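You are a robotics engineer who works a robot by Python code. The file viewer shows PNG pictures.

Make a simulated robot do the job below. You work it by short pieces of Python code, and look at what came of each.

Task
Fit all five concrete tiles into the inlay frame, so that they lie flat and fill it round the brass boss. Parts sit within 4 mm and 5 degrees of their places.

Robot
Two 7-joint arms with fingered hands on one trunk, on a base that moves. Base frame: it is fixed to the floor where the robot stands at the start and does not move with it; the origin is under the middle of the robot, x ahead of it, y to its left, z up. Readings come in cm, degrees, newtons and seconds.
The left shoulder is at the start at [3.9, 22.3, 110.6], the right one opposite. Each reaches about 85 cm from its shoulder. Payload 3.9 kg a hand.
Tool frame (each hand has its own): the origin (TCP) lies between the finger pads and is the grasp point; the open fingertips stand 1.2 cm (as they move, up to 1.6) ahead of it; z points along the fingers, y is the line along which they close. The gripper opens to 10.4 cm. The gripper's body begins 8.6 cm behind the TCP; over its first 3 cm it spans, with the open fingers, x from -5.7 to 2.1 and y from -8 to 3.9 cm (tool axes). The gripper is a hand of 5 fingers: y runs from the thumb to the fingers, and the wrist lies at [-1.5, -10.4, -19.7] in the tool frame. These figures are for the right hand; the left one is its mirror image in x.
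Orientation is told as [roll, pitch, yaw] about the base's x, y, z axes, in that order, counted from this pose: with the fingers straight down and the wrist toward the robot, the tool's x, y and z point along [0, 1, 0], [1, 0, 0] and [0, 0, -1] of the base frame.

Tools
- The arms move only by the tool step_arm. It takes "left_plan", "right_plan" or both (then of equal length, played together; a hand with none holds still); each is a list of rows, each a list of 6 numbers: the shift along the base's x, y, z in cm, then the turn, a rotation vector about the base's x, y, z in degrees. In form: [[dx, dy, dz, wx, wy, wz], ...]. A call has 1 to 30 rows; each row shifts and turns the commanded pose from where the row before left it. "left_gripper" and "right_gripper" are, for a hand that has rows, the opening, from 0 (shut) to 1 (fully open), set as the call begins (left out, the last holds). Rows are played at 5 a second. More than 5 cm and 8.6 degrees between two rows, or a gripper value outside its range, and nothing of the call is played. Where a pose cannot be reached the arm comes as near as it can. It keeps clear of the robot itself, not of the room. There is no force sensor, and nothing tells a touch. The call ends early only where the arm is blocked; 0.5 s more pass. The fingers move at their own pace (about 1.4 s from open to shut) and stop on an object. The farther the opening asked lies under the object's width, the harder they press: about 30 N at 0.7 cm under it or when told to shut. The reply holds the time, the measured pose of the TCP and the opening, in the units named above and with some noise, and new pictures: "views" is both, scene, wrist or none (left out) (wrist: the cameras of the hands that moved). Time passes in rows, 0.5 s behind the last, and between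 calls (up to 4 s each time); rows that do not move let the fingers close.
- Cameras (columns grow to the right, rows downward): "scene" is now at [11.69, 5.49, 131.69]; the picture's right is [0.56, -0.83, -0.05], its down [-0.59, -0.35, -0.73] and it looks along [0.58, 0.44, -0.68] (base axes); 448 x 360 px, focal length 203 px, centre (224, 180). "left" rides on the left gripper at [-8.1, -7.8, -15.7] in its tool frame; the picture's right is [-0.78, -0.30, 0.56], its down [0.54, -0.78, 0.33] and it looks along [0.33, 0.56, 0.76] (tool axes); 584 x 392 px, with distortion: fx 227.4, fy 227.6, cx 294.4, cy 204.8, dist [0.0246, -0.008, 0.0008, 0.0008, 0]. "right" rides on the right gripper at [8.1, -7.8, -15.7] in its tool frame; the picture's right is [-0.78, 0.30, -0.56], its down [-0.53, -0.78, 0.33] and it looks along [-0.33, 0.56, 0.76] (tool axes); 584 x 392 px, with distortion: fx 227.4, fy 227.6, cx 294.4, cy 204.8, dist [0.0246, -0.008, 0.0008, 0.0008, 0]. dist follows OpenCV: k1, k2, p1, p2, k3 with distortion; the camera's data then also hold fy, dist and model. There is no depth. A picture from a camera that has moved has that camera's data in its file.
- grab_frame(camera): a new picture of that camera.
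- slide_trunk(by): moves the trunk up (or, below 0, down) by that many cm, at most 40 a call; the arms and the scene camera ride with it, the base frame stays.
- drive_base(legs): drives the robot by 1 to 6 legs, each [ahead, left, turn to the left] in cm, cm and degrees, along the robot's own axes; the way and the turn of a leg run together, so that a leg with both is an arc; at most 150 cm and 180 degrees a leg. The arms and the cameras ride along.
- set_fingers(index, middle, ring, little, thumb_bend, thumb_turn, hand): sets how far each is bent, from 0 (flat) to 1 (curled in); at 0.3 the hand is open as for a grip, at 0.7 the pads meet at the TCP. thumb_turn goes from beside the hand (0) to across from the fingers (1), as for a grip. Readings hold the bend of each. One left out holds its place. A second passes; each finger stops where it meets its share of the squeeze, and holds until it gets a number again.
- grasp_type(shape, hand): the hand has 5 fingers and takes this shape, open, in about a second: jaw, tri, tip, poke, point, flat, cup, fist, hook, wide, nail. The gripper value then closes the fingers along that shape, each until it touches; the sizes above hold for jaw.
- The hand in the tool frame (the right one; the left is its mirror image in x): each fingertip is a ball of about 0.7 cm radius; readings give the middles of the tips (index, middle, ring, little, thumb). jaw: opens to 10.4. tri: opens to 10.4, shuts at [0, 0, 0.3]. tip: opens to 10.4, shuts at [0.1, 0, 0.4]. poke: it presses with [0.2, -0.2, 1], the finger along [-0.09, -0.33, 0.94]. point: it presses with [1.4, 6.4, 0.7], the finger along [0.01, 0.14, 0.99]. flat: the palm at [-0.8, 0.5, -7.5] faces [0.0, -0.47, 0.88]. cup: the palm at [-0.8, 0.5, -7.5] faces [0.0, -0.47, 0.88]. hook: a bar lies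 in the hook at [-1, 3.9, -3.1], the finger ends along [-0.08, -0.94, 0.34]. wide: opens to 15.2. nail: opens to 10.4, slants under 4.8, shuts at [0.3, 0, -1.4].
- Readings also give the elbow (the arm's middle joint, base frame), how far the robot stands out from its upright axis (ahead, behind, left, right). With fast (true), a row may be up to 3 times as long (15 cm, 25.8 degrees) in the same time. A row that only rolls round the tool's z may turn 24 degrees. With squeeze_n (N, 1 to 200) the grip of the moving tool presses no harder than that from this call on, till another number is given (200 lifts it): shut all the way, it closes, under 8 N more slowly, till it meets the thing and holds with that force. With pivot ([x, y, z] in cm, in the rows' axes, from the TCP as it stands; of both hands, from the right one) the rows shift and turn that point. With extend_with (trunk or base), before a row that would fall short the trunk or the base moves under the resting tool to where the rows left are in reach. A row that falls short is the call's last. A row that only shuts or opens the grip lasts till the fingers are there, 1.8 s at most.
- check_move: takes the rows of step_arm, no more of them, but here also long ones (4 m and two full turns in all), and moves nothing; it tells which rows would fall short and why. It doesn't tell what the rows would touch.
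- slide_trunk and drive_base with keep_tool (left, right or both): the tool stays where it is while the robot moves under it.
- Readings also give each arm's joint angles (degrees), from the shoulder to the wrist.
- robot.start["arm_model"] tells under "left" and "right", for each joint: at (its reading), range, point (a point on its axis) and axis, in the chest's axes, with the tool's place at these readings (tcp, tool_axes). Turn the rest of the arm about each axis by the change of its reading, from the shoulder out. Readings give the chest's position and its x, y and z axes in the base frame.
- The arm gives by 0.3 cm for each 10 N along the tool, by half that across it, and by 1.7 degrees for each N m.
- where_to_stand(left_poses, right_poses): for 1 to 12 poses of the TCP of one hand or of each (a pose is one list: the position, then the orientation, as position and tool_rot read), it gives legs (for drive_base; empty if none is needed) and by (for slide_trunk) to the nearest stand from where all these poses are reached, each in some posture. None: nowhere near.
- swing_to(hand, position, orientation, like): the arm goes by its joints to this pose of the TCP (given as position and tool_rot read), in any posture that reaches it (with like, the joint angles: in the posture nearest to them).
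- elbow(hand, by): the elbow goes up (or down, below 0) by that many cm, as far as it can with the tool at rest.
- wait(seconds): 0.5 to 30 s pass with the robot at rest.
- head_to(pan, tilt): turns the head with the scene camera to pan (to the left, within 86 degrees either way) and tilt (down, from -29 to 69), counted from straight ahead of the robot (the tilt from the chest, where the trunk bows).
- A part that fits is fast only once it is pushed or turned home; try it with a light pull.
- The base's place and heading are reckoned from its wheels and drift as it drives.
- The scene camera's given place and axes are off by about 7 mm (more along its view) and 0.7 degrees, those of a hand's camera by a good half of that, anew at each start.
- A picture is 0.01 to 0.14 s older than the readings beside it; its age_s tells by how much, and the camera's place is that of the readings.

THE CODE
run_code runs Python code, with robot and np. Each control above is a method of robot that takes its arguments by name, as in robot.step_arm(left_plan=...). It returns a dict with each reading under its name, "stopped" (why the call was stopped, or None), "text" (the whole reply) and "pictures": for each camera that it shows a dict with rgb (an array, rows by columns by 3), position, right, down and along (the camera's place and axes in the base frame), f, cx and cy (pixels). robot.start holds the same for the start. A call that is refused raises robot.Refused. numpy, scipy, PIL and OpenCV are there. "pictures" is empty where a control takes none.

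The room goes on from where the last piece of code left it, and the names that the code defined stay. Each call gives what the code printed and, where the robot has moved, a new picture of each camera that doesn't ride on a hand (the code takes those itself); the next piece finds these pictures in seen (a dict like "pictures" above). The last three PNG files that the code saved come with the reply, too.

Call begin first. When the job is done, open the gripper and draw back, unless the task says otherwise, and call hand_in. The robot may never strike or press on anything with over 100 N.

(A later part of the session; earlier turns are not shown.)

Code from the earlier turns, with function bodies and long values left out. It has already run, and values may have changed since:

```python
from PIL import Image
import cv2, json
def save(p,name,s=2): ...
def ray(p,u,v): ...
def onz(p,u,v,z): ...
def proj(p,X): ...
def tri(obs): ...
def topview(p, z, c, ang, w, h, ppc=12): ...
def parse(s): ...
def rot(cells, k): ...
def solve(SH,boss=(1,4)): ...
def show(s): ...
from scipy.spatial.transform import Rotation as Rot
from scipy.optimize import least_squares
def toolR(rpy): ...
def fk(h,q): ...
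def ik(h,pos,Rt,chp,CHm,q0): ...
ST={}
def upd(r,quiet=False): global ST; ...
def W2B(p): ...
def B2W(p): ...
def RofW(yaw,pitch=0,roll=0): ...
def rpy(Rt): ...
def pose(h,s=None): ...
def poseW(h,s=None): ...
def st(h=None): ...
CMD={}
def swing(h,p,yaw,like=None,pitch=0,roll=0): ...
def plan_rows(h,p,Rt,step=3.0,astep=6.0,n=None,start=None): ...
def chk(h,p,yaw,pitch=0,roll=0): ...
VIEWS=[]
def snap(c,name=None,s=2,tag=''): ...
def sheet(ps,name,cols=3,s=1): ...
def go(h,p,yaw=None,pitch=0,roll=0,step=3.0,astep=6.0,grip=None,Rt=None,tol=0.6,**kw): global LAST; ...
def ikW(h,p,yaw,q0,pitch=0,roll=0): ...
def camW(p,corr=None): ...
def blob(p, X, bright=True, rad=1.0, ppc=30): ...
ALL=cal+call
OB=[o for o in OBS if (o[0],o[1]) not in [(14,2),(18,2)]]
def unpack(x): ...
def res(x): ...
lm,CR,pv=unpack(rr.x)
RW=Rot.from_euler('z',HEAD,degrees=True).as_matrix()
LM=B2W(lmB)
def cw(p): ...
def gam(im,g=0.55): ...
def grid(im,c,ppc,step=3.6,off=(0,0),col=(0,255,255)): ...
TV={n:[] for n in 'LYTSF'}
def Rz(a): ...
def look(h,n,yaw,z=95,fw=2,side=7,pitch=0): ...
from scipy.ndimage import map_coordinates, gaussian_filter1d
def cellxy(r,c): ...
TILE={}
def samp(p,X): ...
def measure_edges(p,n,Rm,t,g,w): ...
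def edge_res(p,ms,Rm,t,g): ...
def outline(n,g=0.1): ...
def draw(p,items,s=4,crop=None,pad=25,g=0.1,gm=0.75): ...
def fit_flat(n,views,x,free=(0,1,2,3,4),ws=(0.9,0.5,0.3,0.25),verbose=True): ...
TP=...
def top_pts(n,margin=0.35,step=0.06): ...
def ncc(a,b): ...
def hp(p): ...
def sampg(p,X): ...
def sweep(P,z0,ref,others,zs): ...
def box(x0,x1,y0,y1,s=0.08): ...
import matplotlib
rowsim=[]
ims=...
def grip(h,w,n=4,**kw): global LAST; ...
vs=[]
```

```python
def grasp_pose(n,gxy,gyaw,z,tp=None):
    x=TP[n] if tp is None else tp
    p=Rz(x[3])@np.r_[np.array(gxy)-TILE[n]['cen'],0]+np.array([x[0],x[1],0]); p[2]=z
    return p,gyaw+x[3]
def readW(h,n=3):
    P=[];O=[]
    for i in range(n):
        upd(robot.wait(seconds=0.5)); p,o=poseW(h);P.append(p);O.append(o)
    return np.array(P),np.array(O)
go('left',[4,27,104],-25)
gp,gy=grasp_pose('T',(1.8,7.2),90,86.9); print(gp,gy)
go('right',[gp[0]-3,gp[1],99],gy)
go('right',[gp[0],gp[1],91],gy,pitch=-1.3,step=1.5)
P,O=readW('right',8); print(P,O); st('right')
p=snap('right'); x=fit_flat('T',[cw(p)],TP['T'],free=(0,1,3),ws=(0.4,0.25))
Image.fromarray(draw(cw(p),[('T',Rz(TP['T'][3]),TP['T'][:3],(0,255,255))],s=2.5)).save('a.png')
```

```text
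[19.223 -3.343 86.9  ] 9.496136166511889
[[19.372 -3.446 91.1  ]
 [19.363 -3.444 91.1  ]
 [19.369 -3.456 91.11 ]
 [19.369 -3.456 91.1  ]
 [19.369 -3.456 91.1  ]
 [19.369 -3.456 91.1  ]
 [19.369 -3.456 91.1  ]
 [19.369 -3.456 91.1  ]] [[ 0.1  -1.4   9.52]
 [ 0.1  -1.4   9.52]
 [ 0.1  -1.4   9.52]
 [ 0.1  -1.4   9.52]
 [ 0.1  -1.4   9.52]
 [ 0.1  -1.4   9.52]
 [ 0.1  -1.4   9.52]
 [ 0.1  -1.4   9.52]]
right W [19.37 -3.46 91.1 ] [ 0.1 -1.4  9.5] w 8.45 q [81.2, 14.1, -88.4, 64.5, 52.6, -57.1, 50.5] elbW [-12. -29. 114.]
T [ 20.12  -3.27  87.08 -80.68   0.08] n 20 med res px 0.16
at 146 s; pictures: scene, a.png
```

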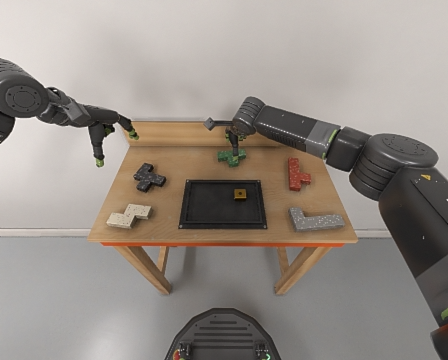

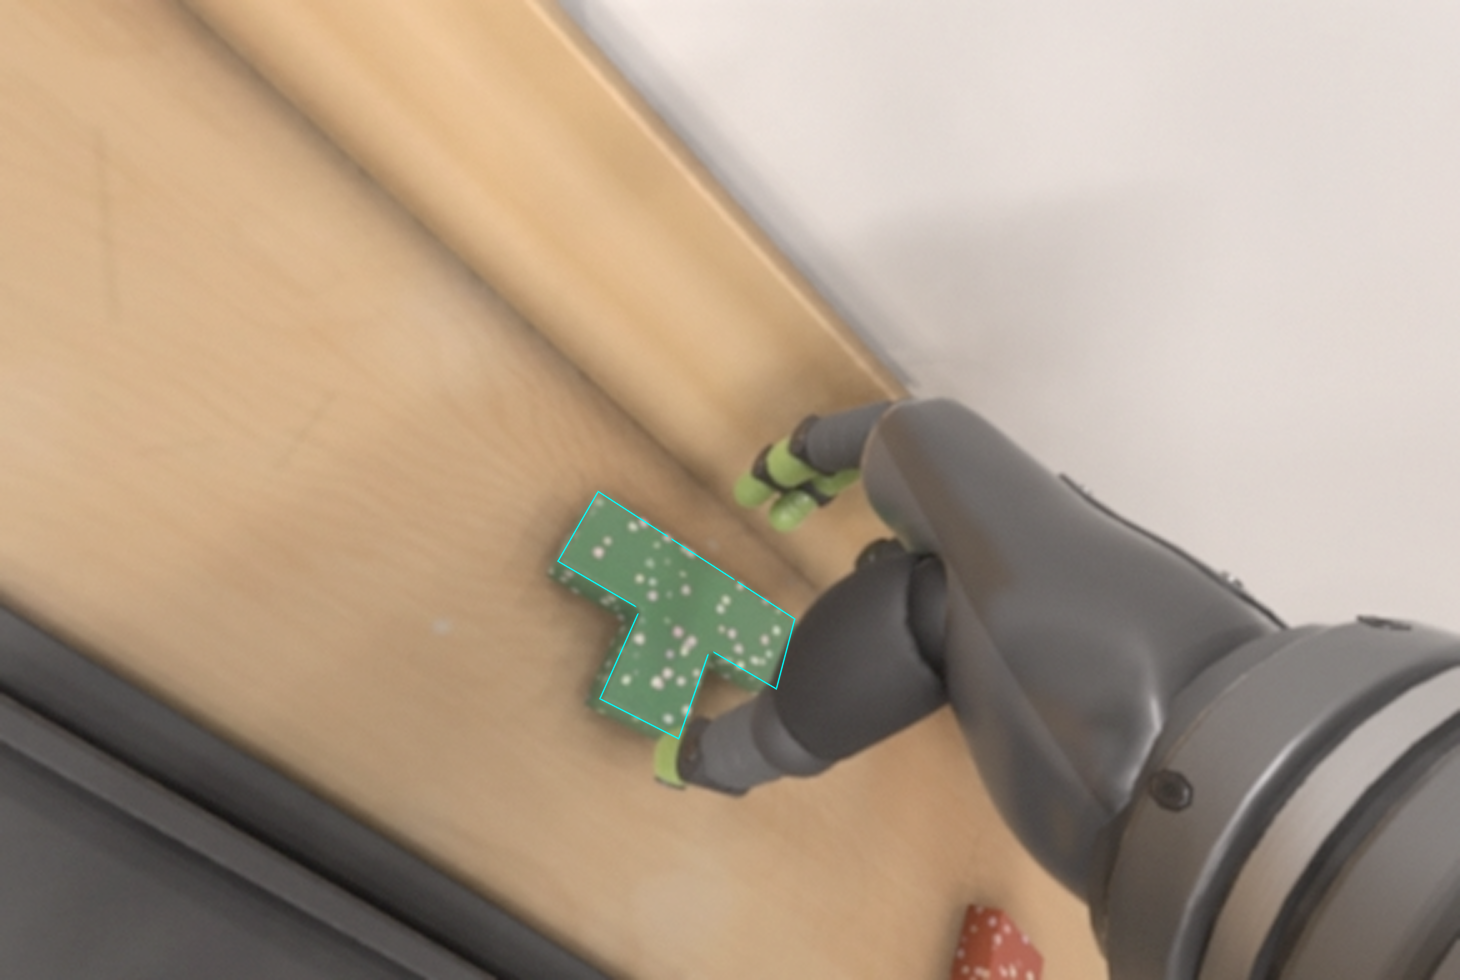

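```python
PPC=20; TS=18
def rect_tile(p,Rm,t):
    xs=(np.arange(TS*PPC)-TS*PPC/2)/PPC; G=np.stack(np.meshgrid(xs,xs,indexing='ij'),-1)
    X=np.concatenate([G,np.zeros((*G.shape[:2],1))],-1)@Rm.T+t
    q=proj(p,X.reshape(-1,3)).reshape(*G.shape).astype(np.float32)
    g=p['rgb'].astype(np.float32)[...,1]*0.6+p['rgb'].astype(np.float32)[...,2]*0.2+p['rgb'].astype(np.float32)[...,0]*0.2
    return cv2.remap(g,q[...,0],q[...,1],cv2.INTER_CUBIC)
TEX={}
def make_tex(n,p,x):
    im=cv2.GaussianBlur(rect_tile(p,Rz(x[3]),x[:3]),(0,0),0.8)
    P=top_pts(n,0.62,0.1); ij=np.round(P*PPC+TS*PPC/2).astype(int)
    gx=cv2.Sobel(im,cv2.CV_32F,1,0);gy=cv2.Sobel(im,cv2.CV_32F,0,1);bl=lambda a:cv2.GaussianBlur(a,(0,0),4)
    a,b,c=bl(gx*gx),bl(gy*gy),bl(gx*gy); ev=(a+b)/2-np.sqrt(((a-b)/2)**2+c*c)
    s=ev[ij[:,0],ij[:,1]]; keep=[]
    for k in np.argsort(-s):
        if s[k]<0.04*s.max(): break
        if all(np.abs(ij[k]-o).max()>13 for o in keep): keep.append(ij[k])
    TEX[n]=dict(im=im,ij=np.array(keep)); print(n,len(keep),'features')
def match_tex(n,p,Rm,t,srch=0.5,thr=0.8):
    im=rect_tile(p,Rm,t);T=TEX[n];h=10;s=int(srch*PPC);P=[];UV=[];Q=[]
    for i,j in T['ij']:
        a=T['im'][i-h:i+h+1,j-h:j+h+1]; b=im[max(0,i-h-s):i+h+s+1,max(0,j-h-s):j+h+s+1]
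        if b.shape!=(2*h+2*s+1,)*2: continue
        r=cv2.matchTemplate(b,a,cv2.TM_CCOEFF_NORMED); u,v=np.unravel_index(np.argmax(r),r.shape)
        if r[u,v]<thr or u in(0,2*s) or v in (0,2*s): continue
        du=0.5*(r[u-1,v]-r[u+1,v])/(r[u-1,v]-2*r[u,v]+r[u+1,v]);dv=0.5*(r[u,v-1]-r[u,v+1])/(r[u,v-1]-2*r[u,v]+r[u,v+1])
        P.append([(i-TS*PPC/2)/PPC,(j-TS*PPC/2)/PPC,0]); Q.append([P[-1][0]+(u+du-s)/PPC,P[-1][1]+(v+dv-s)/PPC,0])
    if not P: return np.zeros((0,3)),np.zeros((0,2))
    return np.array(P),proj(p,np.array(Q)@Rm.T+t)
def coarse(n,p,Rm,t,srch=1.5,angs=(-6,-4,-2,0,2,4,6)):
    T=TEX[n]; P=top_pts(n,0.4,0.05); ij=np.round(P*PPC+TS*PPC/2).astype(int); m=np.zeros_like(T['im']); m[ij[:,0],ij[:,1]]=1
    m=cv2.dilate(m,np.ones((2,2))); hpf=lambda a:np.clip(cv2.GaussianBlur(a,(0,0),1.5)-cv2.GaussianBlur(a,(0,0),6),-12,12)
    a=hpf(T['im'])*m; s=int(srch*PPC); best=None
    for an in angs:
        R2=Rm@Rz(an); b=np.pad(hpf(rect_tile(p,R2,t)),s); r=cv2.matchTemplate(b,a,cv2.TM_CCORR); u,v=np.unravel_index(np.argmax(r),r.shape)
        if best is None or r[u,v]>best[0]: best=(r[u,v],R2,t+R2@np.array([(u-s)/PPC,(v-s)/PPC,0]))
    return best[1],best[2]
def track(n,views,Rm,t,use_coarse=True,flat=False,verbose=True):
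    if use_coarse: Rm,t=coarse(n,views[0],Rm,t)
    for srch,thr in ((0.5,0.75),(0.3,0.8),(0.2,0.82)):
        M=[match_tex(n,p,Rm,t,srch,thr) for p in views]
        def un(y): return (Rot.from_rotvec(np.radians(y[3:])).as_matrix()@Rm,t+y[:3])
        def f(y):
            R2,t2=un(y); r=[((proj(p,P@R2.T+t2)-uv)/0.2).ravel() for p,(P,uv) in zip(views,M) if len(P)]
            return np.concatenate(r+[y/np.array([2,2,2,10,10,10])]+([R2[:2,2]*2000] if flat else []))
        r=least_squares(f,np.zeros(6),loss='cauchy' if srch<0.4 else 'soft_l1',f_scale=1.5); Rm,t=un(r.x)
    sd=np.sqrt(np.diag(np.linalg.inv(r.jac.T@r.jac)))
    if verbose: print(n,'t',np.round(t,2),'rpy',np.round(Rot.from_matrix(Rm).as_euler('xyz',degrees=True),2),'n',[len(m[0]) for m in M],'res %.2f px'%(np.median(abs(r.fun[:-6]))*0.2),'sd',np.round(sd,2))
    return Rm,t
pT=cw(VIEWS[-1]); xT=fit_flat('T',[pT],TP['T'],free=(0,1,3),ws=(0.3,0.2)); make_tex('T',pT,xT)
for p in TV['T']: track('T',[cw(p)],Rz(xT[3]),xT[:3])
TP['T']=xT; gp,gy=grasp_pose('T',(1.8,7.2),90,86.9)
def fix(h):
    # shifts the book-kept command onto the measured pose
    CMD[h]=pose(h)
fix('right')
go('right',gp,gy,pitch=-1.3,step=0.8); st('right')
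p1=snap('right')
grip('right',0,n=8,squeeze_n=20); st('right'); print(ST['right_fingertips'])
p2=snap('right'); RT,tT=track('T',[cw(p2)],Rz(xT[3]),xT[:3])
sheet([draw(cw(p1),[('T',Rz(xT[3]),xT[:3],(0,255,255))],crop=800),draw(cw(p2),[('T',RT,tT,(0,255,255))],crop=800)],'a.png',cols=2)
```

```text
T [ 20.12  -3.28  87.08 -80.67   0.08] n 20 med res px 0.16
T 32 features
T t [20.11 -3.16 87.23] rpy [  0.15   0.32 -80.53] n [31] res 0.03 px sd [0.03 0.01 0.05 0.32 0.45 0.13]
T t [20.13 -3.17 87.12] rpy [  0.15   0.03 -80.69] n [31] res 0.04 px sd [0.06 0.01 0.05 0.21 0.28 0.15]
T t [20.15 -3.17 87.09] rpy [  0.28   0.07 -80.71] n [25] res 0.06 px sd [0.09 0.01 0.07 0.28 0.36 0.23]
T t [20.13 -3.19 87.08] rpy [ -0.     0.11 -80.71] n [31] res 0.04 px sd [0.06 0.01 0.05 0.2  0.26 0.15]
T t [20.14 -3.19 87.06] rpy [  0.07   0.2  -80.62] n [31] res 0.04 px sd [0.07 0.01 0.06 0.23 0.28 0.17]
right W [19.11 -3.31 86.85] [ 0.1 -1.4  9.5] w 8.45 q [77.4, 12.8, -90.5, 61.1, 50.0, -52.6, 51.8] elbW [-13. -28. 112.]
right W [19.16 -3.3  86.82] [ 0.2 -1.5  9.6] w 6.42 q [77.4, 12.7, -90.5, 61.0, 50.0, -52.5, 51.8] elbW [-12. -28. 112.]
[[0.93, 3.8, 0.35], [-0.87, 3.78, 0.44], [-2.49, -0.57, -6.5], [-3.73, -0.66, -7.01], [-0.02, -4.22, 0.41]]
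T t [20.08 -3.21 87.24] rpy [  0.    -0.04 -80.47] n [24] res 0.04 px sd [0.02 0.01 0.03 0.29 0.31 0.17]
at 150 s; pictures: scene, a.png
```

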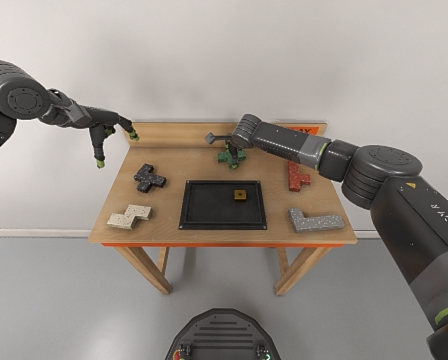

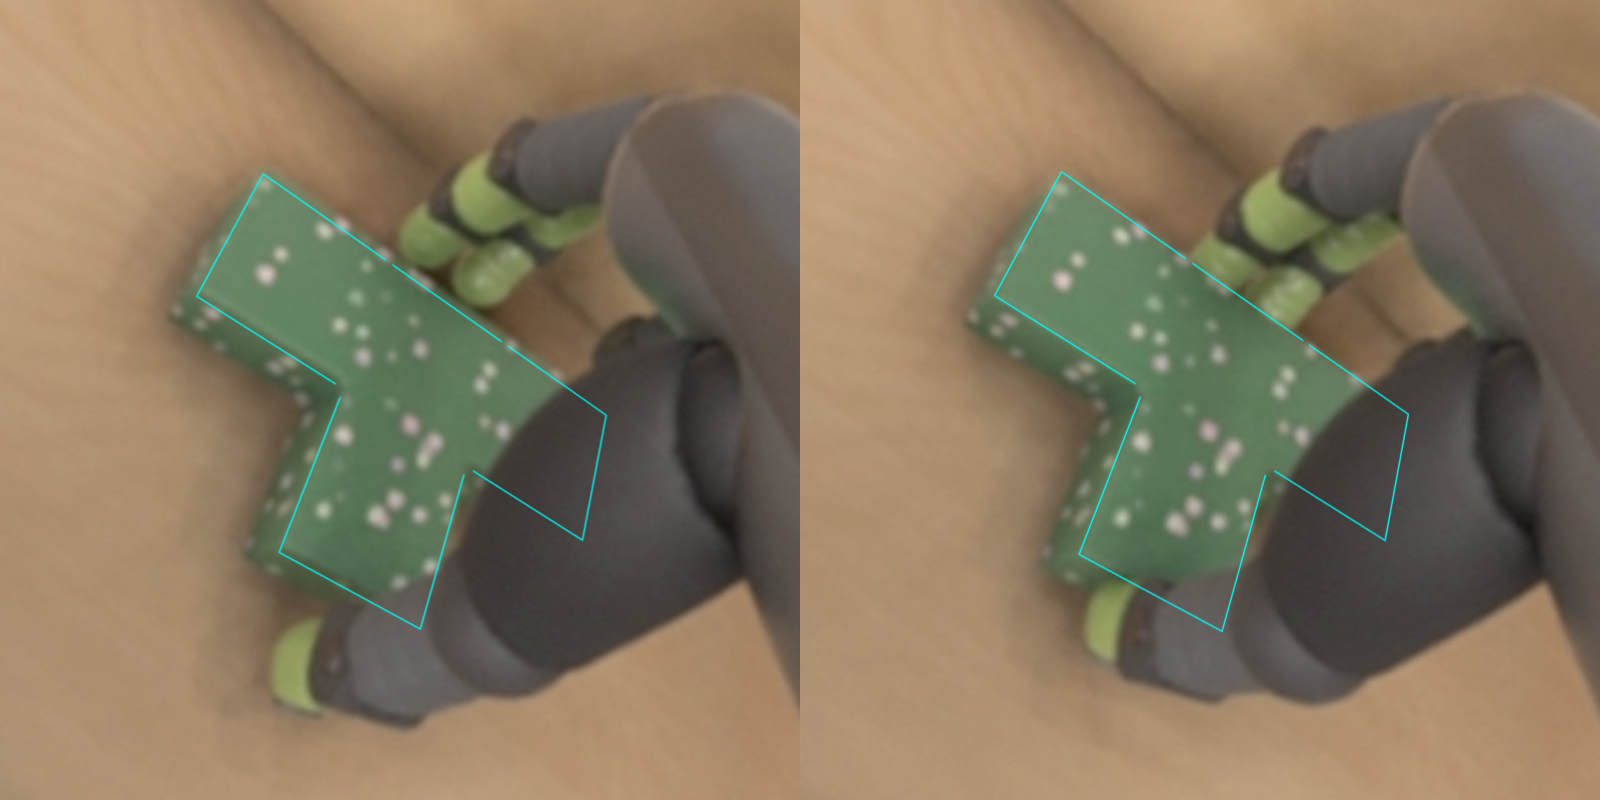

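```python
def toolW(h):
    p,Rt=pose(h); return B2W(p),RW.T@Rt
HELD={}
def set_held(h,n,Rm,t):
    p,Rt=toolW(h); HELD[h]=(n,Rt.T@Rm,Rt.T@(t-p))
def held_pose(h):
    p,Rt=toolW(h); n,Rr,tr=HELD[h]; return Rt@Rr,p+Rt@tr
def cmdW(h): return B2W(CMD[h][0]),RW.T@CMD[h][1]
def rel(h,d,rv=(0,0,0),about=None,**kw):
    p,Rt=cmdW(h); Rd=Rot.from_rotvec(np.radians(rv)).as_matrix()
    c=p if about is None else np.array(about)
    return go(h,c+Rd@(p-c)+np.array(d,float),Rt=RW@Rd@Rt,**kw)
set_held('right','T',RT,tT); print(HELD['right'][2])
rel('right',[-1,0,5],step=0.8); st('right'); print(ST['right_fingertips'])
p=snap('right'); RT,tT=track('T',[cw(p)],*held_pose('right')); set_held('right','T',RT,tT); print(HELD['right'][2])
Image.fromarray(draw(cw(p),[('T',RT,tT,(0,255,255))],crop=800)).save('a.png')
```

```text
[-0.064  0.938 -0.395]
right W [18.02 -3.35 91.97] [ 0.2 -1.4  9.6] w 6.42 q [81.2, 15.8, -88.1, 68.9, 51.5, -59.1, 52.7] elbW [-12. -30. 114.]
[[0.93, 3.8, 0.35], [-0.87, 3.78, 0.44], [-2.49, -0.57, -6.5], [-3.73, -0.66, -7.01], [-0.02, -4.22, 0.41]]
T t [18.8  -3.32 92.24] rpy [ -0.23   0.21 -80.61] n [24] res 0.04 px sd [0.02 0.01 0.03 0.29 0.31 0.17]
[-0.093  0.779 -0.256]
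at 152 s; pictures: scene, a.png
```

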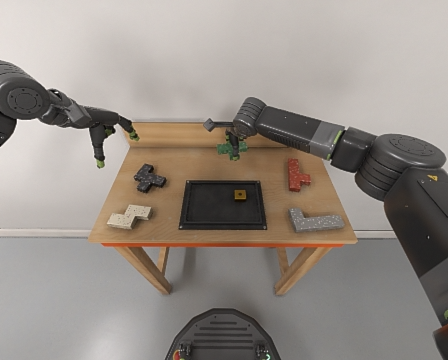

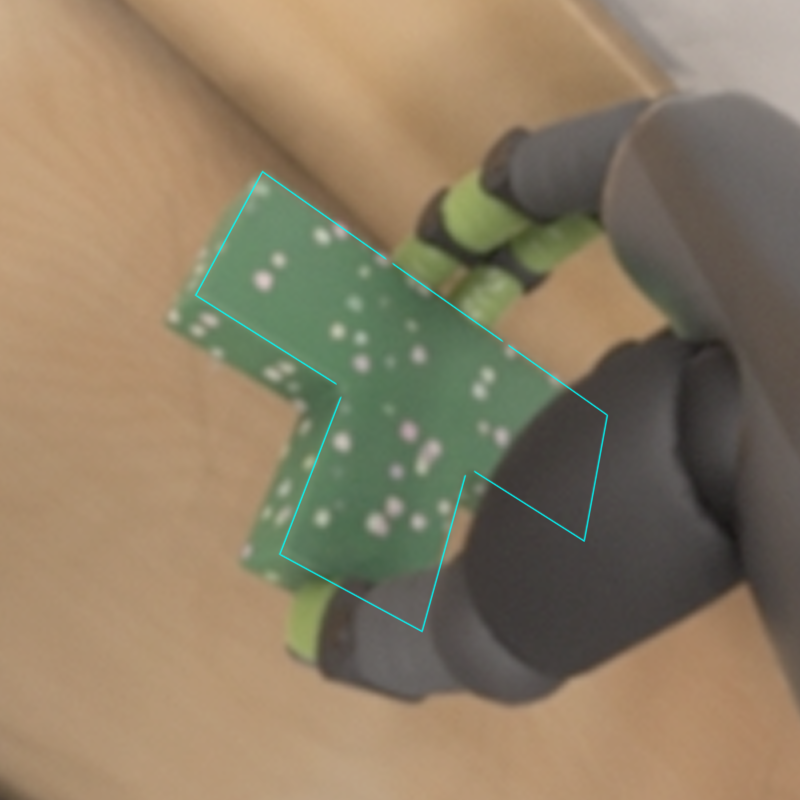

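```python
ZW=86.53; ZSEAT=87.55
LM[:4,2]=LM[:4,2].mean(); 
def blob2(p,X,bright,srch):
    ppc=30; rad=srch+0.9
    t=topview(p,X[2],X[:2],0,2*rad,2*rad,ppc).astype(np.float32); g=t.mean(2) if bright else t[...,0]
    T=LMT[tuple(np.round(X[:2]))]; r=cv2.matchTemplate(g,T,cv2.TM_CCOEFF_NORMED); u,v=np.unravel_index(np.argmax(r),r.shape)
    if u in(0,r.shape[0]-1) or v in(0,r.shape[1]-1): return None,0
    du=0.5*(r[u-1,v]-r[u+1,v])/(r[u-1,v]-2*r[u,v]+r[u+1,v]);dv=0.5*(r[u,v-1]-r[u,v+1])/(r[u,v-1]-2*r[u,v]+r[u,v+1])
    h=T.shape[0]//2; H=g.shape[0]
    return proj(p,[X[0]-(u+du+h-H/2)/ppc,X[1]-(v+dv+h-H/2)/ppc,X[2]])[0],r[u,v]
LMT={}
for li,X in enumerate(LM):
    acc=[]
    for vi,l2,uv,s in OB:
        if l2==li:
            t=topview(cw(ALL[vi]),X[2],X[:2],0,2,2,30).astype(np.float32); g=t.mean(2) if li<4 else t[...,0]
            h=14 if li<4 else 22; g=g[30-h:30+h+1,30-h:30+h+1]; acc.append((g-g.mean())/g.std())
    LMT[tuple(np.round(X[:2]))]=np.mean(acc,0).astype(np.float32)
DS=np.arange(-0.5,1.16,0.02)
def wall_prof(p,axis,sg,s0,L=1.0):
    half=(7.2,10.8)[axis]; X=np.zeros((len(DS),16,3)); X[...,axis]=sg*(half+DS[:,None]); X[...,1-axis]=s0+np.linspace(-L,L,16); X[...,2]=ZW
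    v,ok=samp(p,X); return v,ok.all()
def wall_obs(p,skip=()):
    out=[]
    for axis,sg in [(0,1),(0,-1),(1,1),(1,-1)]:
        if (axis,sg) in skip: continue
        half=(7.2,10.8)[axis]; oth=(10.8,7.2)[axis]
        for s0 in np.arange(-oth+1.8,oth,2.4):
            v,ok=wall_prof(p,axis,sg,s0)
            if not ok: continue
            g=v.mean(2); pr=g.mean(1); core=(DS>-0.25)&(DS<0.9)
            if g[core].std(1).max()>4 or pr[core].max()>110 or np.ptp(v[core].mean(1),axis=1).max()>12: continue
            d=gaussian_filter1d(pr,2,order=1,mode='nearest')
            a=np.where(abs(DS-0.02)<0.22)[0];b=np.where(abs(DS-0.64)<0.22)[0]; i=a[np.argmax(d[a])];j=b[np.argmin(d[b])]
            if i in(a[0],a[-1]) or j in (b[0],b[-1]) or d[i]<0.25 or d[j]>-0.2: continue
            def cen(k,s):
                sl=slice(k-5,k+6); w=np.clip(s*d[sl]-0.7*s*d[k],0,None); return (w*DS[sl]).sum()/w.sum()
            di,dj=cen(i,1),cen(j,-1)
            if abs(dj-di-0.61)>0.09: continue
            X=np.zeros(3);X[axis]=sg*(half+(di+dj)/2);X[1-axis]=s0;X[2]=ZW
            X0=X.copy();X0[axis]=sg*(half+0.325); tt=np.zeros(3);tt[1-axis]=0.3
            out.append((X0,X0+tt,proj(p,X)[0],(di+dj)/2-0.325,axis,sg))
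    return out
PLACED={}
def reg(p,verbose=True,fixed=None):
    base=CR[p['cam']]; y=np.zeros(6); fixed=PLACED if fixed is None else fixed
    for it,srch in enumerate((0.6,0.3,0.2)):
        pw=camW(p,base+y); pts=[];uvs=[];ids=[]
        for li,X in enumerate(LM):
            uv=proj(pw,X)[0]
            if not(6<uv[0]<578 and 6<uv[1]<386): continue
            uv,s=blob2(pw,X,li<4,srch)
            if s>(0.85 if li<4 else 0.93): pts.append(X);uvs.append(uv);ids.append(li)
        sig=[0.2]*len(pts); nt=0
        for n,(Rm,t) in fixed.items():
            P,uv=match_tex(n,pw,Rm,t,srch,0.82); pts+=list(P@Rm.T+t); uvs+=list(uv); sig+=[0.6]*len(P); nt+=len(P)
        wo=wall_obs(pw) if it else []
        def f(y):
            q=camW(p,base+y); r=[y/np.array([.09,.09,.09,.15,.15,.15])]
            if pts: r.append(((proj(q,np.array(pts))-np.array(uvs))/np.array(sig)[:,None]).ravel())
            if wo:
                A=proj(q,np.array([o[0] for o in wo]));B=proj(q,np.array([o[1] for o in wo]));U=np.array([o[2] for o in wo])-A
                d=B-A;d/=np.linalg.norm(d,axis=1)[:,None]; r.append((U[:,0]*d[:,1]-U[:,1]*d[:,0])/0.4)
            return np.concatenate(r)
        r=least_squares(f,y,loss='soft_l1',f_scale=1.5); y=r.x
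    p['corr']=base+y
    if verbose: print('reg',p['cam'],'marks',ids,'walls',len(wo),'tilepts',nt,'y',np.round(y,2),'res',np.round(np.sqrt(np.mean(r.fun[6:]**2)),2) if len(r.fun)>6 else None)
    return cw(p)
import copy
for i in (3,4,12,19,1,10):
    q=dict(ALL[i]); reg(q); print('    was',np.round(pv[i],2))
def tile_to(h,t,yaw=0,tilt=(0,0),**kw):
    # moves the hand so that the held tile gets to pose t (top centre), by book-kept command
    n,Rr,tr=HELD[h]; Rm=Rot.from_euler('xyz',[tilt[0],tilt[1],yaw],degrees=True).as_matrix(); Rt=Rm@Rr.T
    return go(h,np.array(t)-Rt@tr,Rt=RW@Rt,**kw)
def set_held_cmd(h,n,Rm,t):
    p,Rt=cmdW(h); HELD[h]=(n,Rt.T@Rm,Rt.T@(t-p))
def held_cmd(h):
    p,Rt=cmdW(h); n,Rr,tr=HELD[h]; return Rt@Rr,p+Rt@tr
def observe(h,cams,crop=800,name='a.png',extra=True):
    n=HELD[h][0]; upd(robot.wait(seconds=0.5)); vs=[reg(snap(c)) for c in cams]; Rm,t=held_cmd(h)
    Rm,t=track(n,vs[:1],Rm,t)
    if len(vs)>1:
        try: track(n,vs[1:],Rm,t,use_coarse=False)
        except Exception as e: print(e)
        Rm,t=track(n,vs,Rm,t,use_coarse=False)
    set_held_cmd(h,n,Rm,t)
    print('  >> off target',np.round(t[:2]-TILE[n]['cen'],2),'top z %.2f'%t[2],'rpy',np.round(Rot.from_matrix(Rm).as_euler('xyz',degrees=True),2),'| tcp meas-cmd',np.round(toolW(h)[0]-cmdW(h)[0],2),'w',ST[h+'_width'])
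    if name: sheet([draw(v,[(n,Rm,t,(0,255,255))],crop=crop) for v in vs],name,cols=len(vs))
    return Rm,t
cT=TILE['T']['cen']
tile_to('right',[cT[0]-0.45,cT[1]-0.45,92],step=2,astep=5)
tile_to('right',[cT[0]-0.45,cT[1]-0.45,89.2],step=1)
go('left',[3,24,96],-15); st()
observe('right',['right','left'])
```

```text
reg right marks [0, 1, 2, 3, 4] walls 26 tilepts 0 y [ 0.08 -0.04  0.05 -0.03  0.    0.04] res 0.51
    was [ 0.04 -0.02  0.02  0.01  0.06  0.01]
reg right marks [0, 1, 2, 3, 4] walls 19 tilepts 0 y [ 0.07 -0.03 -0.06 -0.05 -0.02  0.08] res 0.7
    was [ 0.03  0.   -0.05  0.01  0.05  0.03]
reg left marks [0, 1, 2, 3, 4] walls 24 tilepts 0 y [-0.11 -0.11  0.04  0.02  0.07 -0.01] res 0.58
    was [-0.06 -0.07  0.    0.08 -0.04 -0.  ]
reg left marks [0, 1, 2, 4] walls 24 tilepts 0 y [ 0.02 -0.08 -0.04  0.01  0.09 -0.05] res 0.72
    was [ 0.04 -0.03 -0.04  0.06  0.05 -0.02]
reg right marks [0, 1, 4] walls 18 tilepts 0 y [-0.04 -0.02  0.06 -0.04  0.06  0.01] res 0.23
    was [ 0.   -0.01  0.02  0.01  0.01  0.  ]
reg left marks [0, 2, 3, 4] walls 18 tilepts 0 y [ 0.08 -0.08  0.03  0.03  0.08 -0.03] res 0.35
    was [ 0.06 -0.06  0.    0.06  0.07 -0.04]
left W [ 3.03 24.05 95.93] [  0.1   0.2 -15.1] w 10.19 q [52.0, 56.9, -47.9, 114.4, 54.2, -73.7, 33.1] elbW [-28.  48. 109.]
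right W [ 1.2   6.92 88.94] [-0.1 -1.7 90.2] w 6.42 q [74.2, 16.4, -84.5, 79.1, 95.1, -54.0, -35.9] elbW [-14. -30. 110.]
reg right marks [3] walls 8 tilepts 0 y [-0.03 -0.06 -0.04  0.01 -0.02  0.05] res 0.23
reg left marks [2, 3] walls 1 tilepts 0 y [-0.01 -0.04 -0.03 -0.03 -0.01 -0.1 ] res 0.91
T t [ 1.23  7.56 89.26] rpy [-0.12  0.17  0.09] n [23] res 0.04 px sd [0.01 0.02 0.03 0.32 0.28 0.18]
T t [ 1.23  7.55 89.23] rpy [ 0.42 -0.17  0.16] n [17] res 0.07 px sd [0.02 0.04 0.07 0.43 0.4  0.12]
T t [ 1.23  7.56 89.26] rpy [0.2  0.08 0.15] n [23, 17] res 0.08 px sd [0.   0.   0.01 0.23 0.19 0.08]
  >> off target [-0.57 -0.54] top z 89.26 rpy [0.2  0.08 0.15] | tcp meas-cmd [-0.07  0.06  0.03] w 6.42
at 158 s; pictures: scene, a.png
```

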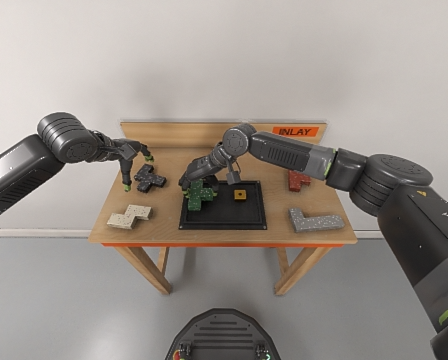

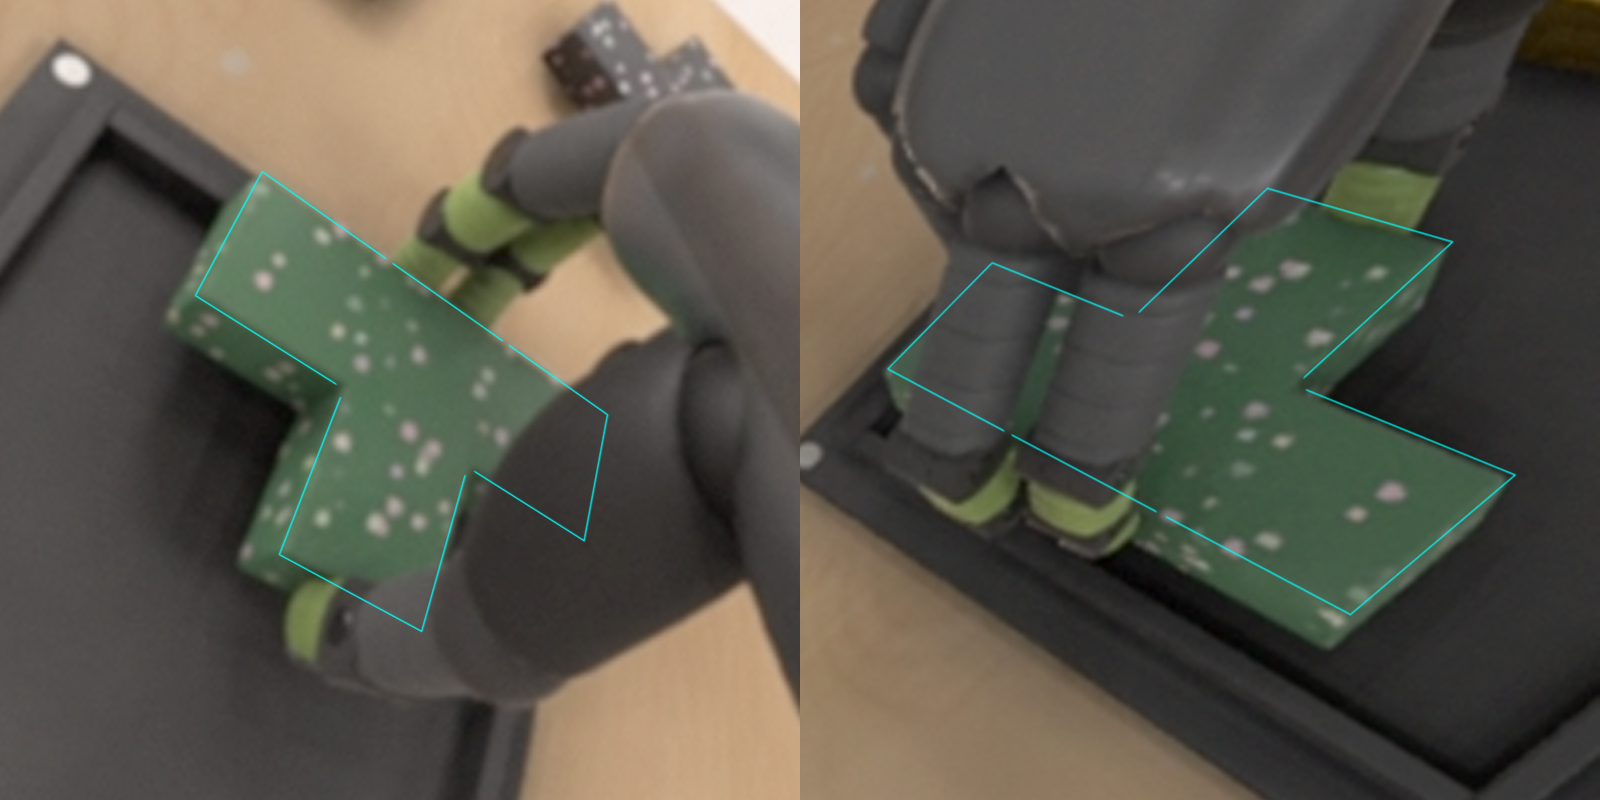

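```python
tile_to('right',[cT[0]-0.35,cT[1]-0.35,88.1],step=0.4)
observe('right',['right','left'],name=None)
tile_to('right',[cT[0]+0.02,cT[1]+0.02,88.05],step=0.15)
observe('right',['right','left'])
```

```text
reg right marks [3] walls 7 tilepts 0 y [ 0.04  0.01 -0.01 -0.01  0.03 -0.02] res 0.24
reg left marks [2, 3] walls 1 tilepts 0 y [-0.01 -0.04 -0.04 -0.03 -0.01 -0.11] res 0.95
T t [ 1.37  7.91 88.02] rpy [-0.06 -0.13 -0.17] n [24] res 0.04 px sd [0.01 0.02 0.03 0.32 0.28 0.18]
T t [ 1.38  7.87 88.01] rpy [ 0.49 -0.31 -0.13] n [17] res 0.09 px sd [0.02 0.04 0.09 0.49 0.49 0.13]
T t [ 1.36  7.89 88.04] rpy [ 0.12 -0.04 -0.12] n [24, 17] res 0.06 px sd [0.   0.   0.01 0.22 0.19 0.08]
  >> off target [-0.44 -0.21] top z 88.04 rpy [ 0.12 -0.04 -0.12] | tcp meas-cmd [-0.12  0.2  -0.01] w 6.42
reg right marks [3] walls 7 tilepts 0 y [-0.1  -0.01 -0.02 -0.01 -0.08  0.03] res 0.14
reg left marks [2, 3] walls 1 tilepts 0 y [-0.01 -0.04 -0.04 -0.03 -0.01 -0.11] res 0.96
T t [ 1.82  8.06 88.04] rpy [-0.38  0.08 -0.19] n [24] res 0.04 px sd [0.01 0.02 0.03 0.32 0.28 0.18]
T t [ 1.81  8.08 88.05] rpy [ 0.34 -0.33 -0.1 ] n [18] res 0.06 px sd [0.03 0.04 0.09 0.53 0.57 0.12]
T t [ 1.82  8.07 88.02] rpy [-0.13  0.03 -0.13] n [24, 18] res 0.06 px sd [0.   0.   0.01 0.22 0.2  0.08]
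  >> off target [ 0.02 -0.03] top z 88.02 rpy [-0.13  0.03 -0.13] | tcp meas-cmd [-0.07  0.09 -0.06] w 6.42
at 162 s; pictures: scene, a.png
```

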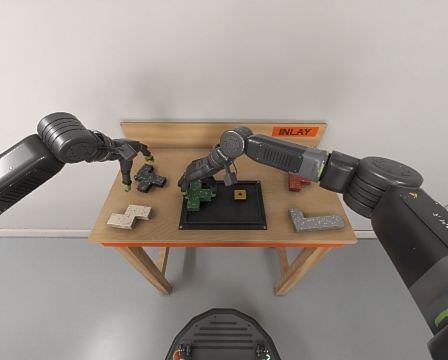

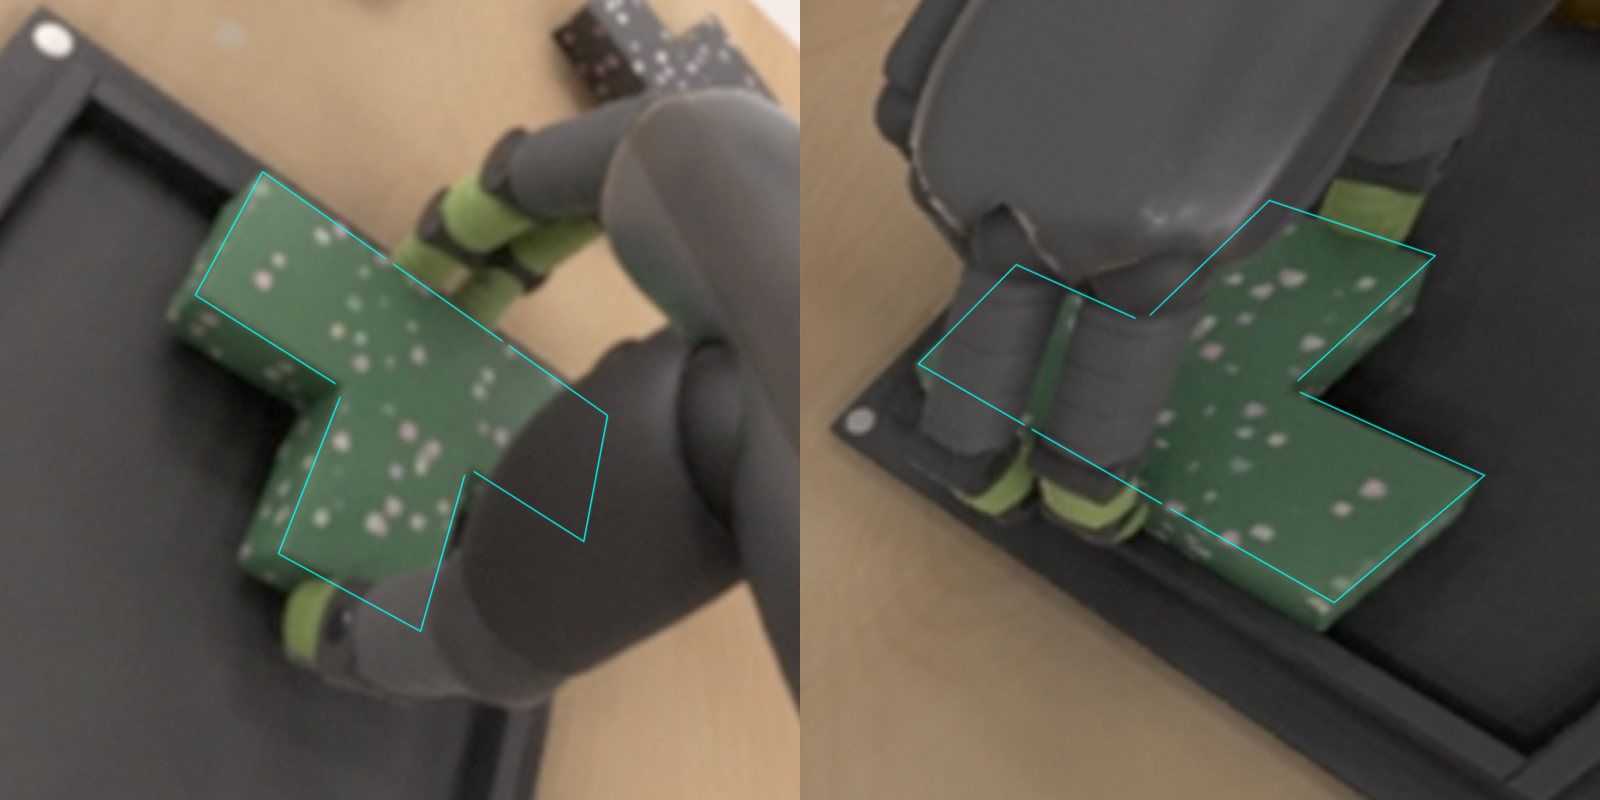

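```python
rel('right',[0.18,0.22,0],step=0.1)
observe('right',['right','left'],name=None)
rel('right',[0,0,-0.25],step=0.1)
observe('right',['right','left']); print(ST['right_fingertips'])
```

```text
reg right marks [3] walls 7 tilepts 0 y [-0.01  0.01  0.06  0.02 -0.01  0.04] res 0.27
reg left marks [2, 3] walls 1 tilepts 0 y [-0.01 -0.04 -0.04 -0.03 -0.02 -0.11] res 0.96
T t [ 1.89  8.12 88.05] rpy [-0.13  0.14 -0.07] n [24] res 0.04 px sd [0.01 0.02 0.03 0.33 0.29 0.18]
T t [ 1.89  8.18 88.05] rpy [ 0.9  -0.31  0.03] n [19] res 0.06 px sd [0.03 0.04 0.09 0.52 0.56 0.11]
T t [ 1.91  8.15 88.  ] rpy [ 0.31 -0.06 -0.01] n [24, 19] res 0.09 px sd [0.   0.   0.01 0.24 0.22 0.08]
  >> off target [0.11 0.05] top z 88.00 rpy [ 0.31 -0.06 -0.01] | tcp meas-cmd [-0.25  0.06  0.01] w 6.71
reg right marks [3] walls 7 tilepts 0 y [-0.08  0.02 -0.04 -0.04 -0.07 -0.  ] res 0.21
reg left marks [2, 3] walls 1 tilepts 0 y [-0.02 -0.04 -0.04 -0.04 -0.02 -0.12] res 0.9
T t [ 1.85  8.17 87.83] rpy [-0.04 -1.13  0.02] n [24] res 0.05 px sd [0.01 0.02 0.03 0.34 0.3  0.19]
T t [ 1.87  8.16 87.83] rpy [ 0.87 -1.74  0.08] n [19] res 0.06 px sd [0.03 0.04 0.09 0.54 0.59 0.12]
T t [ 1.86  8.17 87.82] rpy [ 0.23 -1.1   0.09] n [24, 19] res 0.07 px sd [0.   0.   0.01 0.22 0.21 0.08]
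  >> off target [0.06 0.07] top z 87.82 rpy [ 0.23 -1.1   0.09] | tcp meas-cmd [-0.14  0.09 -0.05] w 6.66
[[0.96, 3.67, 0.36], [-0.86, 3.71, 0.4], [-2.48, -0.44, -6.44], [-3.73, -0.66, -7.01], [0.07, -4.38, 0.46]]
at 165 s; pictures: scene, a.png
```

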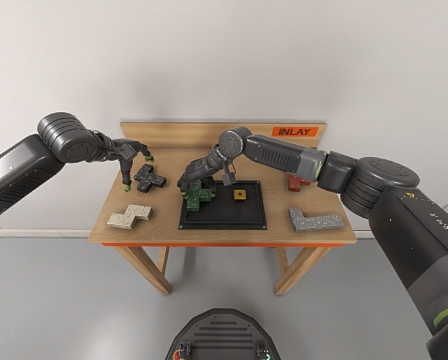

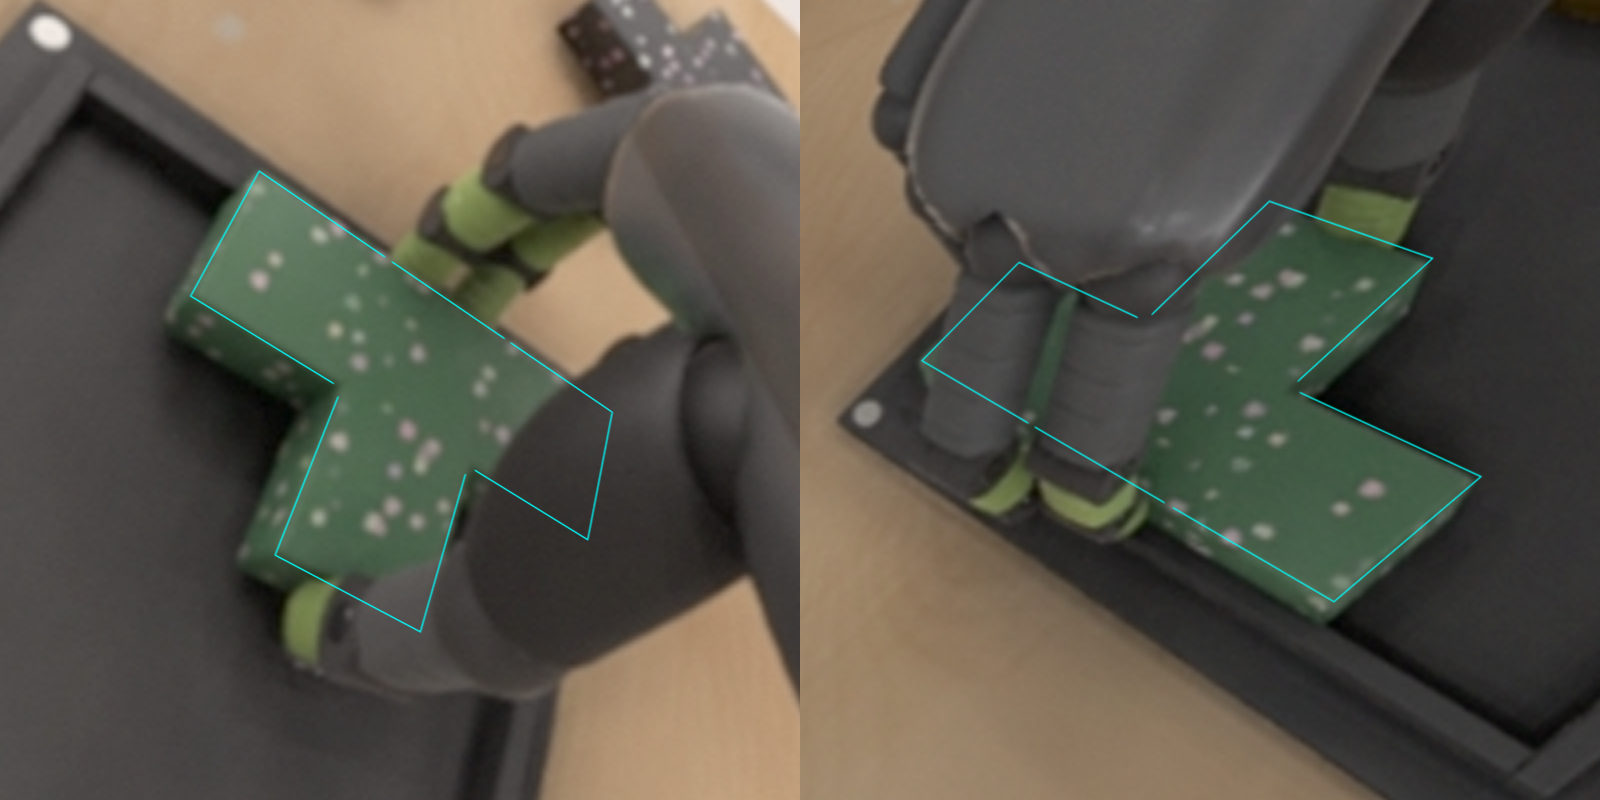

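```python
rel('right',[-0.08,-0.08,0],step=0.1)
grip('right',7.9,n=5); st('right')
observe('right',['right','left'],name=None)
rel('right',[0,0,6],step=0.8)
def check(n,cams,guess=None,name='a.png',crop=800):
    vs=[reg(snap(c),fixed={k:v for k,v in PLACED.items() if k!=n}) for c in cams]
    Rm,t=guess if guess is not None else PLACED.get(n,(np.eye(3),np.r_[TILE[n]['cen'],ZSEAT]))
    Rm,t=track(n,vs,Rm,t)
    print('  >>',n,'off target',np.round(t[:2]-TILE[n]['cen'],2),'top z %.2f'%t[2],'rpy',np.round(Rot.from_matrix(Rm).as_euler('xyz',degrees=True),2))
    if name: sheet([draw(v,[(n,Rm,t,(0,255,255))],crop=crop) for v in vs],name,cols=len(vs))
    return Rm,t
go('right',[5,-6,95],50); upd(robot.wait(seconds=0.5))
PLACED['T']=check('T',['right','left'])
```

```text
right W [ 1.98  7.6  87.46] [ 0.1 -1.4 90.3] w 7.98 q [72.9, 14.0, -84.4, 74.9, 95.0, -53.9, -38.2] elbW [-13. -29. 110.]
reg right marks [3] walls 7 tilepts 0 y [-0.08  0.01 -0.04 -0.04 -0.07  0.  ] res 0.18
reg left marks [2, 3] walls 1 tilepts 0 y [-0.02 -0.04 -0.04 -0.03 -0.02 -0.11] res 0.91
T t [ 1.88  8.16 87.61] rpy [-0.1   0.17  0.14] n [24] res 0.05 px sd [0.01 0.02 0.03 0.33 0.29 0.18]
T t [ 1.91  8.13 87.57] rpy [ 0.33 -0.59  0.14] n [19] res 0.06 px sd [0.03 0.04 0.1  0.54 0.6  0.12]
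T t [ 1.88  8.16 87.61] rpy [0.01 0.13 0.13] n [24, 19] res 0.07 px sd [0.   0.   0.01 0.21 0.21 0.08]
  >> off target [0.08 0.06] top z 87.61 rpy [0.01 0.13 0.13] | tcp meas-cmd [-0.07  0.16 -0.07] w 7.98
reg right marks [1, 2, 3, 4] walls 19 tilepts 0 y [ 0.02 -0.02 -0.05 -0.07 -0.09  0.02] res 0.45
reg left marks [2, 3] walls 7 tilepts 0 y [-0.01 -0.03 -0.03 -0.01 -0.01 -0.12] res 0.61
T t [ 1.89  8.16 87.62] rpy [ 0.26 -0.03  0.08] n [31, 28] res 0.05 px sd [0.   0.   0.01 0.2  0.13 0.06]
  >> T off target [0.09 0.06] top z 87.62 rpy [ 0.26 -0.03  0.08]
at 172 s; pictures: scene, a.png
```

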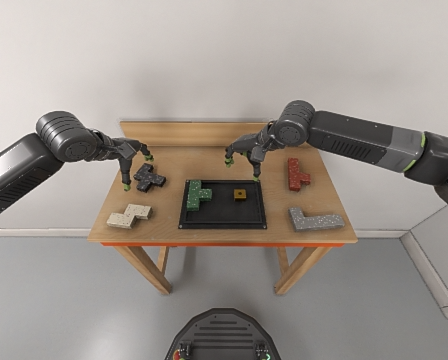

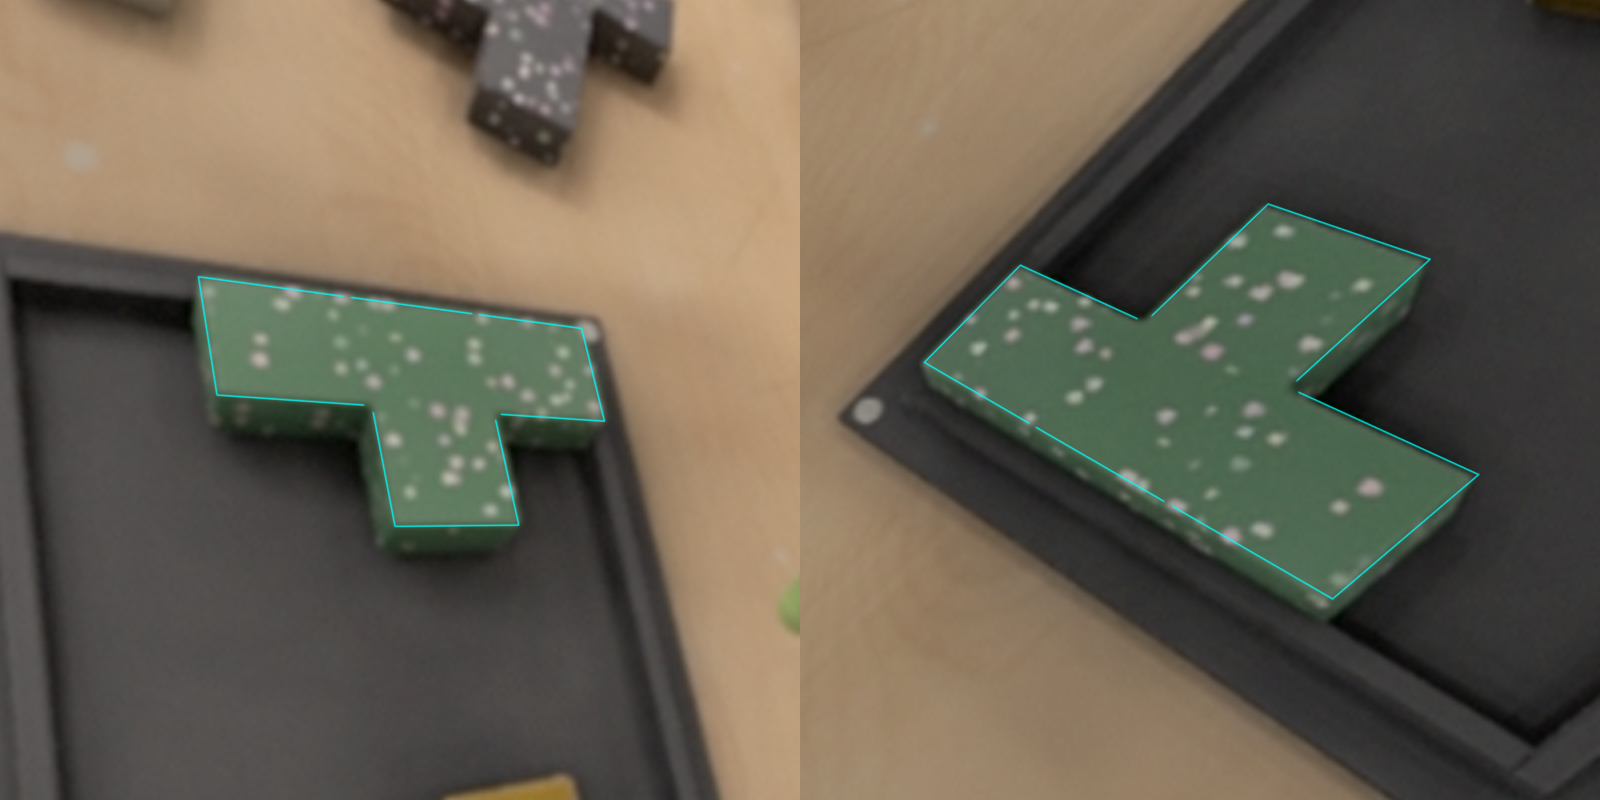

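```python
ZSEAT=87.6
PLACED['T']=(Rz(0.1),np.r_[PLACED['T'][1][:2],ZSEAT])
def flat_avg(n,views,x):
    o=[]
    for p in views:
        try:
            Rm,t=track(n,[p],Rz(x[3]),x[:3]); o.append(np.r_[t,np.degrees(np.arctan2(Rm[1,0],Rm[0,0]))])
        except Exception as e: print(e)
    return np.array(o)
go('left',[4,27,102],-25)
print(TILE['Y']['cen'])
gp,gy=grasp_pose('Y',(3.6,1.2),0,86.85); print(gp,gy)
go('right',[gp[0]+1,gp[1]-1,96],gy,grip=8.5/10.4)
go('right',[gp[0]+3,gp[1]-2,91],gy,step=1.5); upd(robot.wait(seconds=0.5)); st('right')
pY=cw(snap('right')); xY=fit_flat('Y',[pY],TP['Y'],free=(0,1,3),ws=(0.4,0.25,0.2)); make_tex('Y',pY,xY)
flat_avg('Y',[cw(p) for p in TV['Y']],xY)
Image.fromarray(draw(pY,[('Y',Rz(xY[3]),xY[:3],(0,255,255))],crop=900,s=5,g=0.08)).save('a.png')
```

```text
[4.68 0.36]
[ 10.261 -26.482  86.85 ] 80.46715213510146
right W [ 13.13 -28.44  90.8 ] [ 0.2 -0.1 80.5] w 8.61 q [77.8, 36.9, -77.2, 44.9, 115.8, -76.7, -79.6] elbW [-18. -41. 113.]
Y [ 11.26 -25.52  87.08  80.37   0.08] n 24 med res px 0.25
Y 43 features
Y t [ 11.26 -25.63  87.  ] rpy [-0.13 -0.43 80.53] n [43] res 0.04 px sd [0.01 0.   0.03 0.51 0.22 0.06]
Y t [ 11.27 -25.58  87.07] rpy [-0.03 -0.16 80.41] n [43] res 0.04 px sd [0.   0.01 0.03 0.53 0.23 0.06]
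at 177 s; pictures: scene, a.png
```

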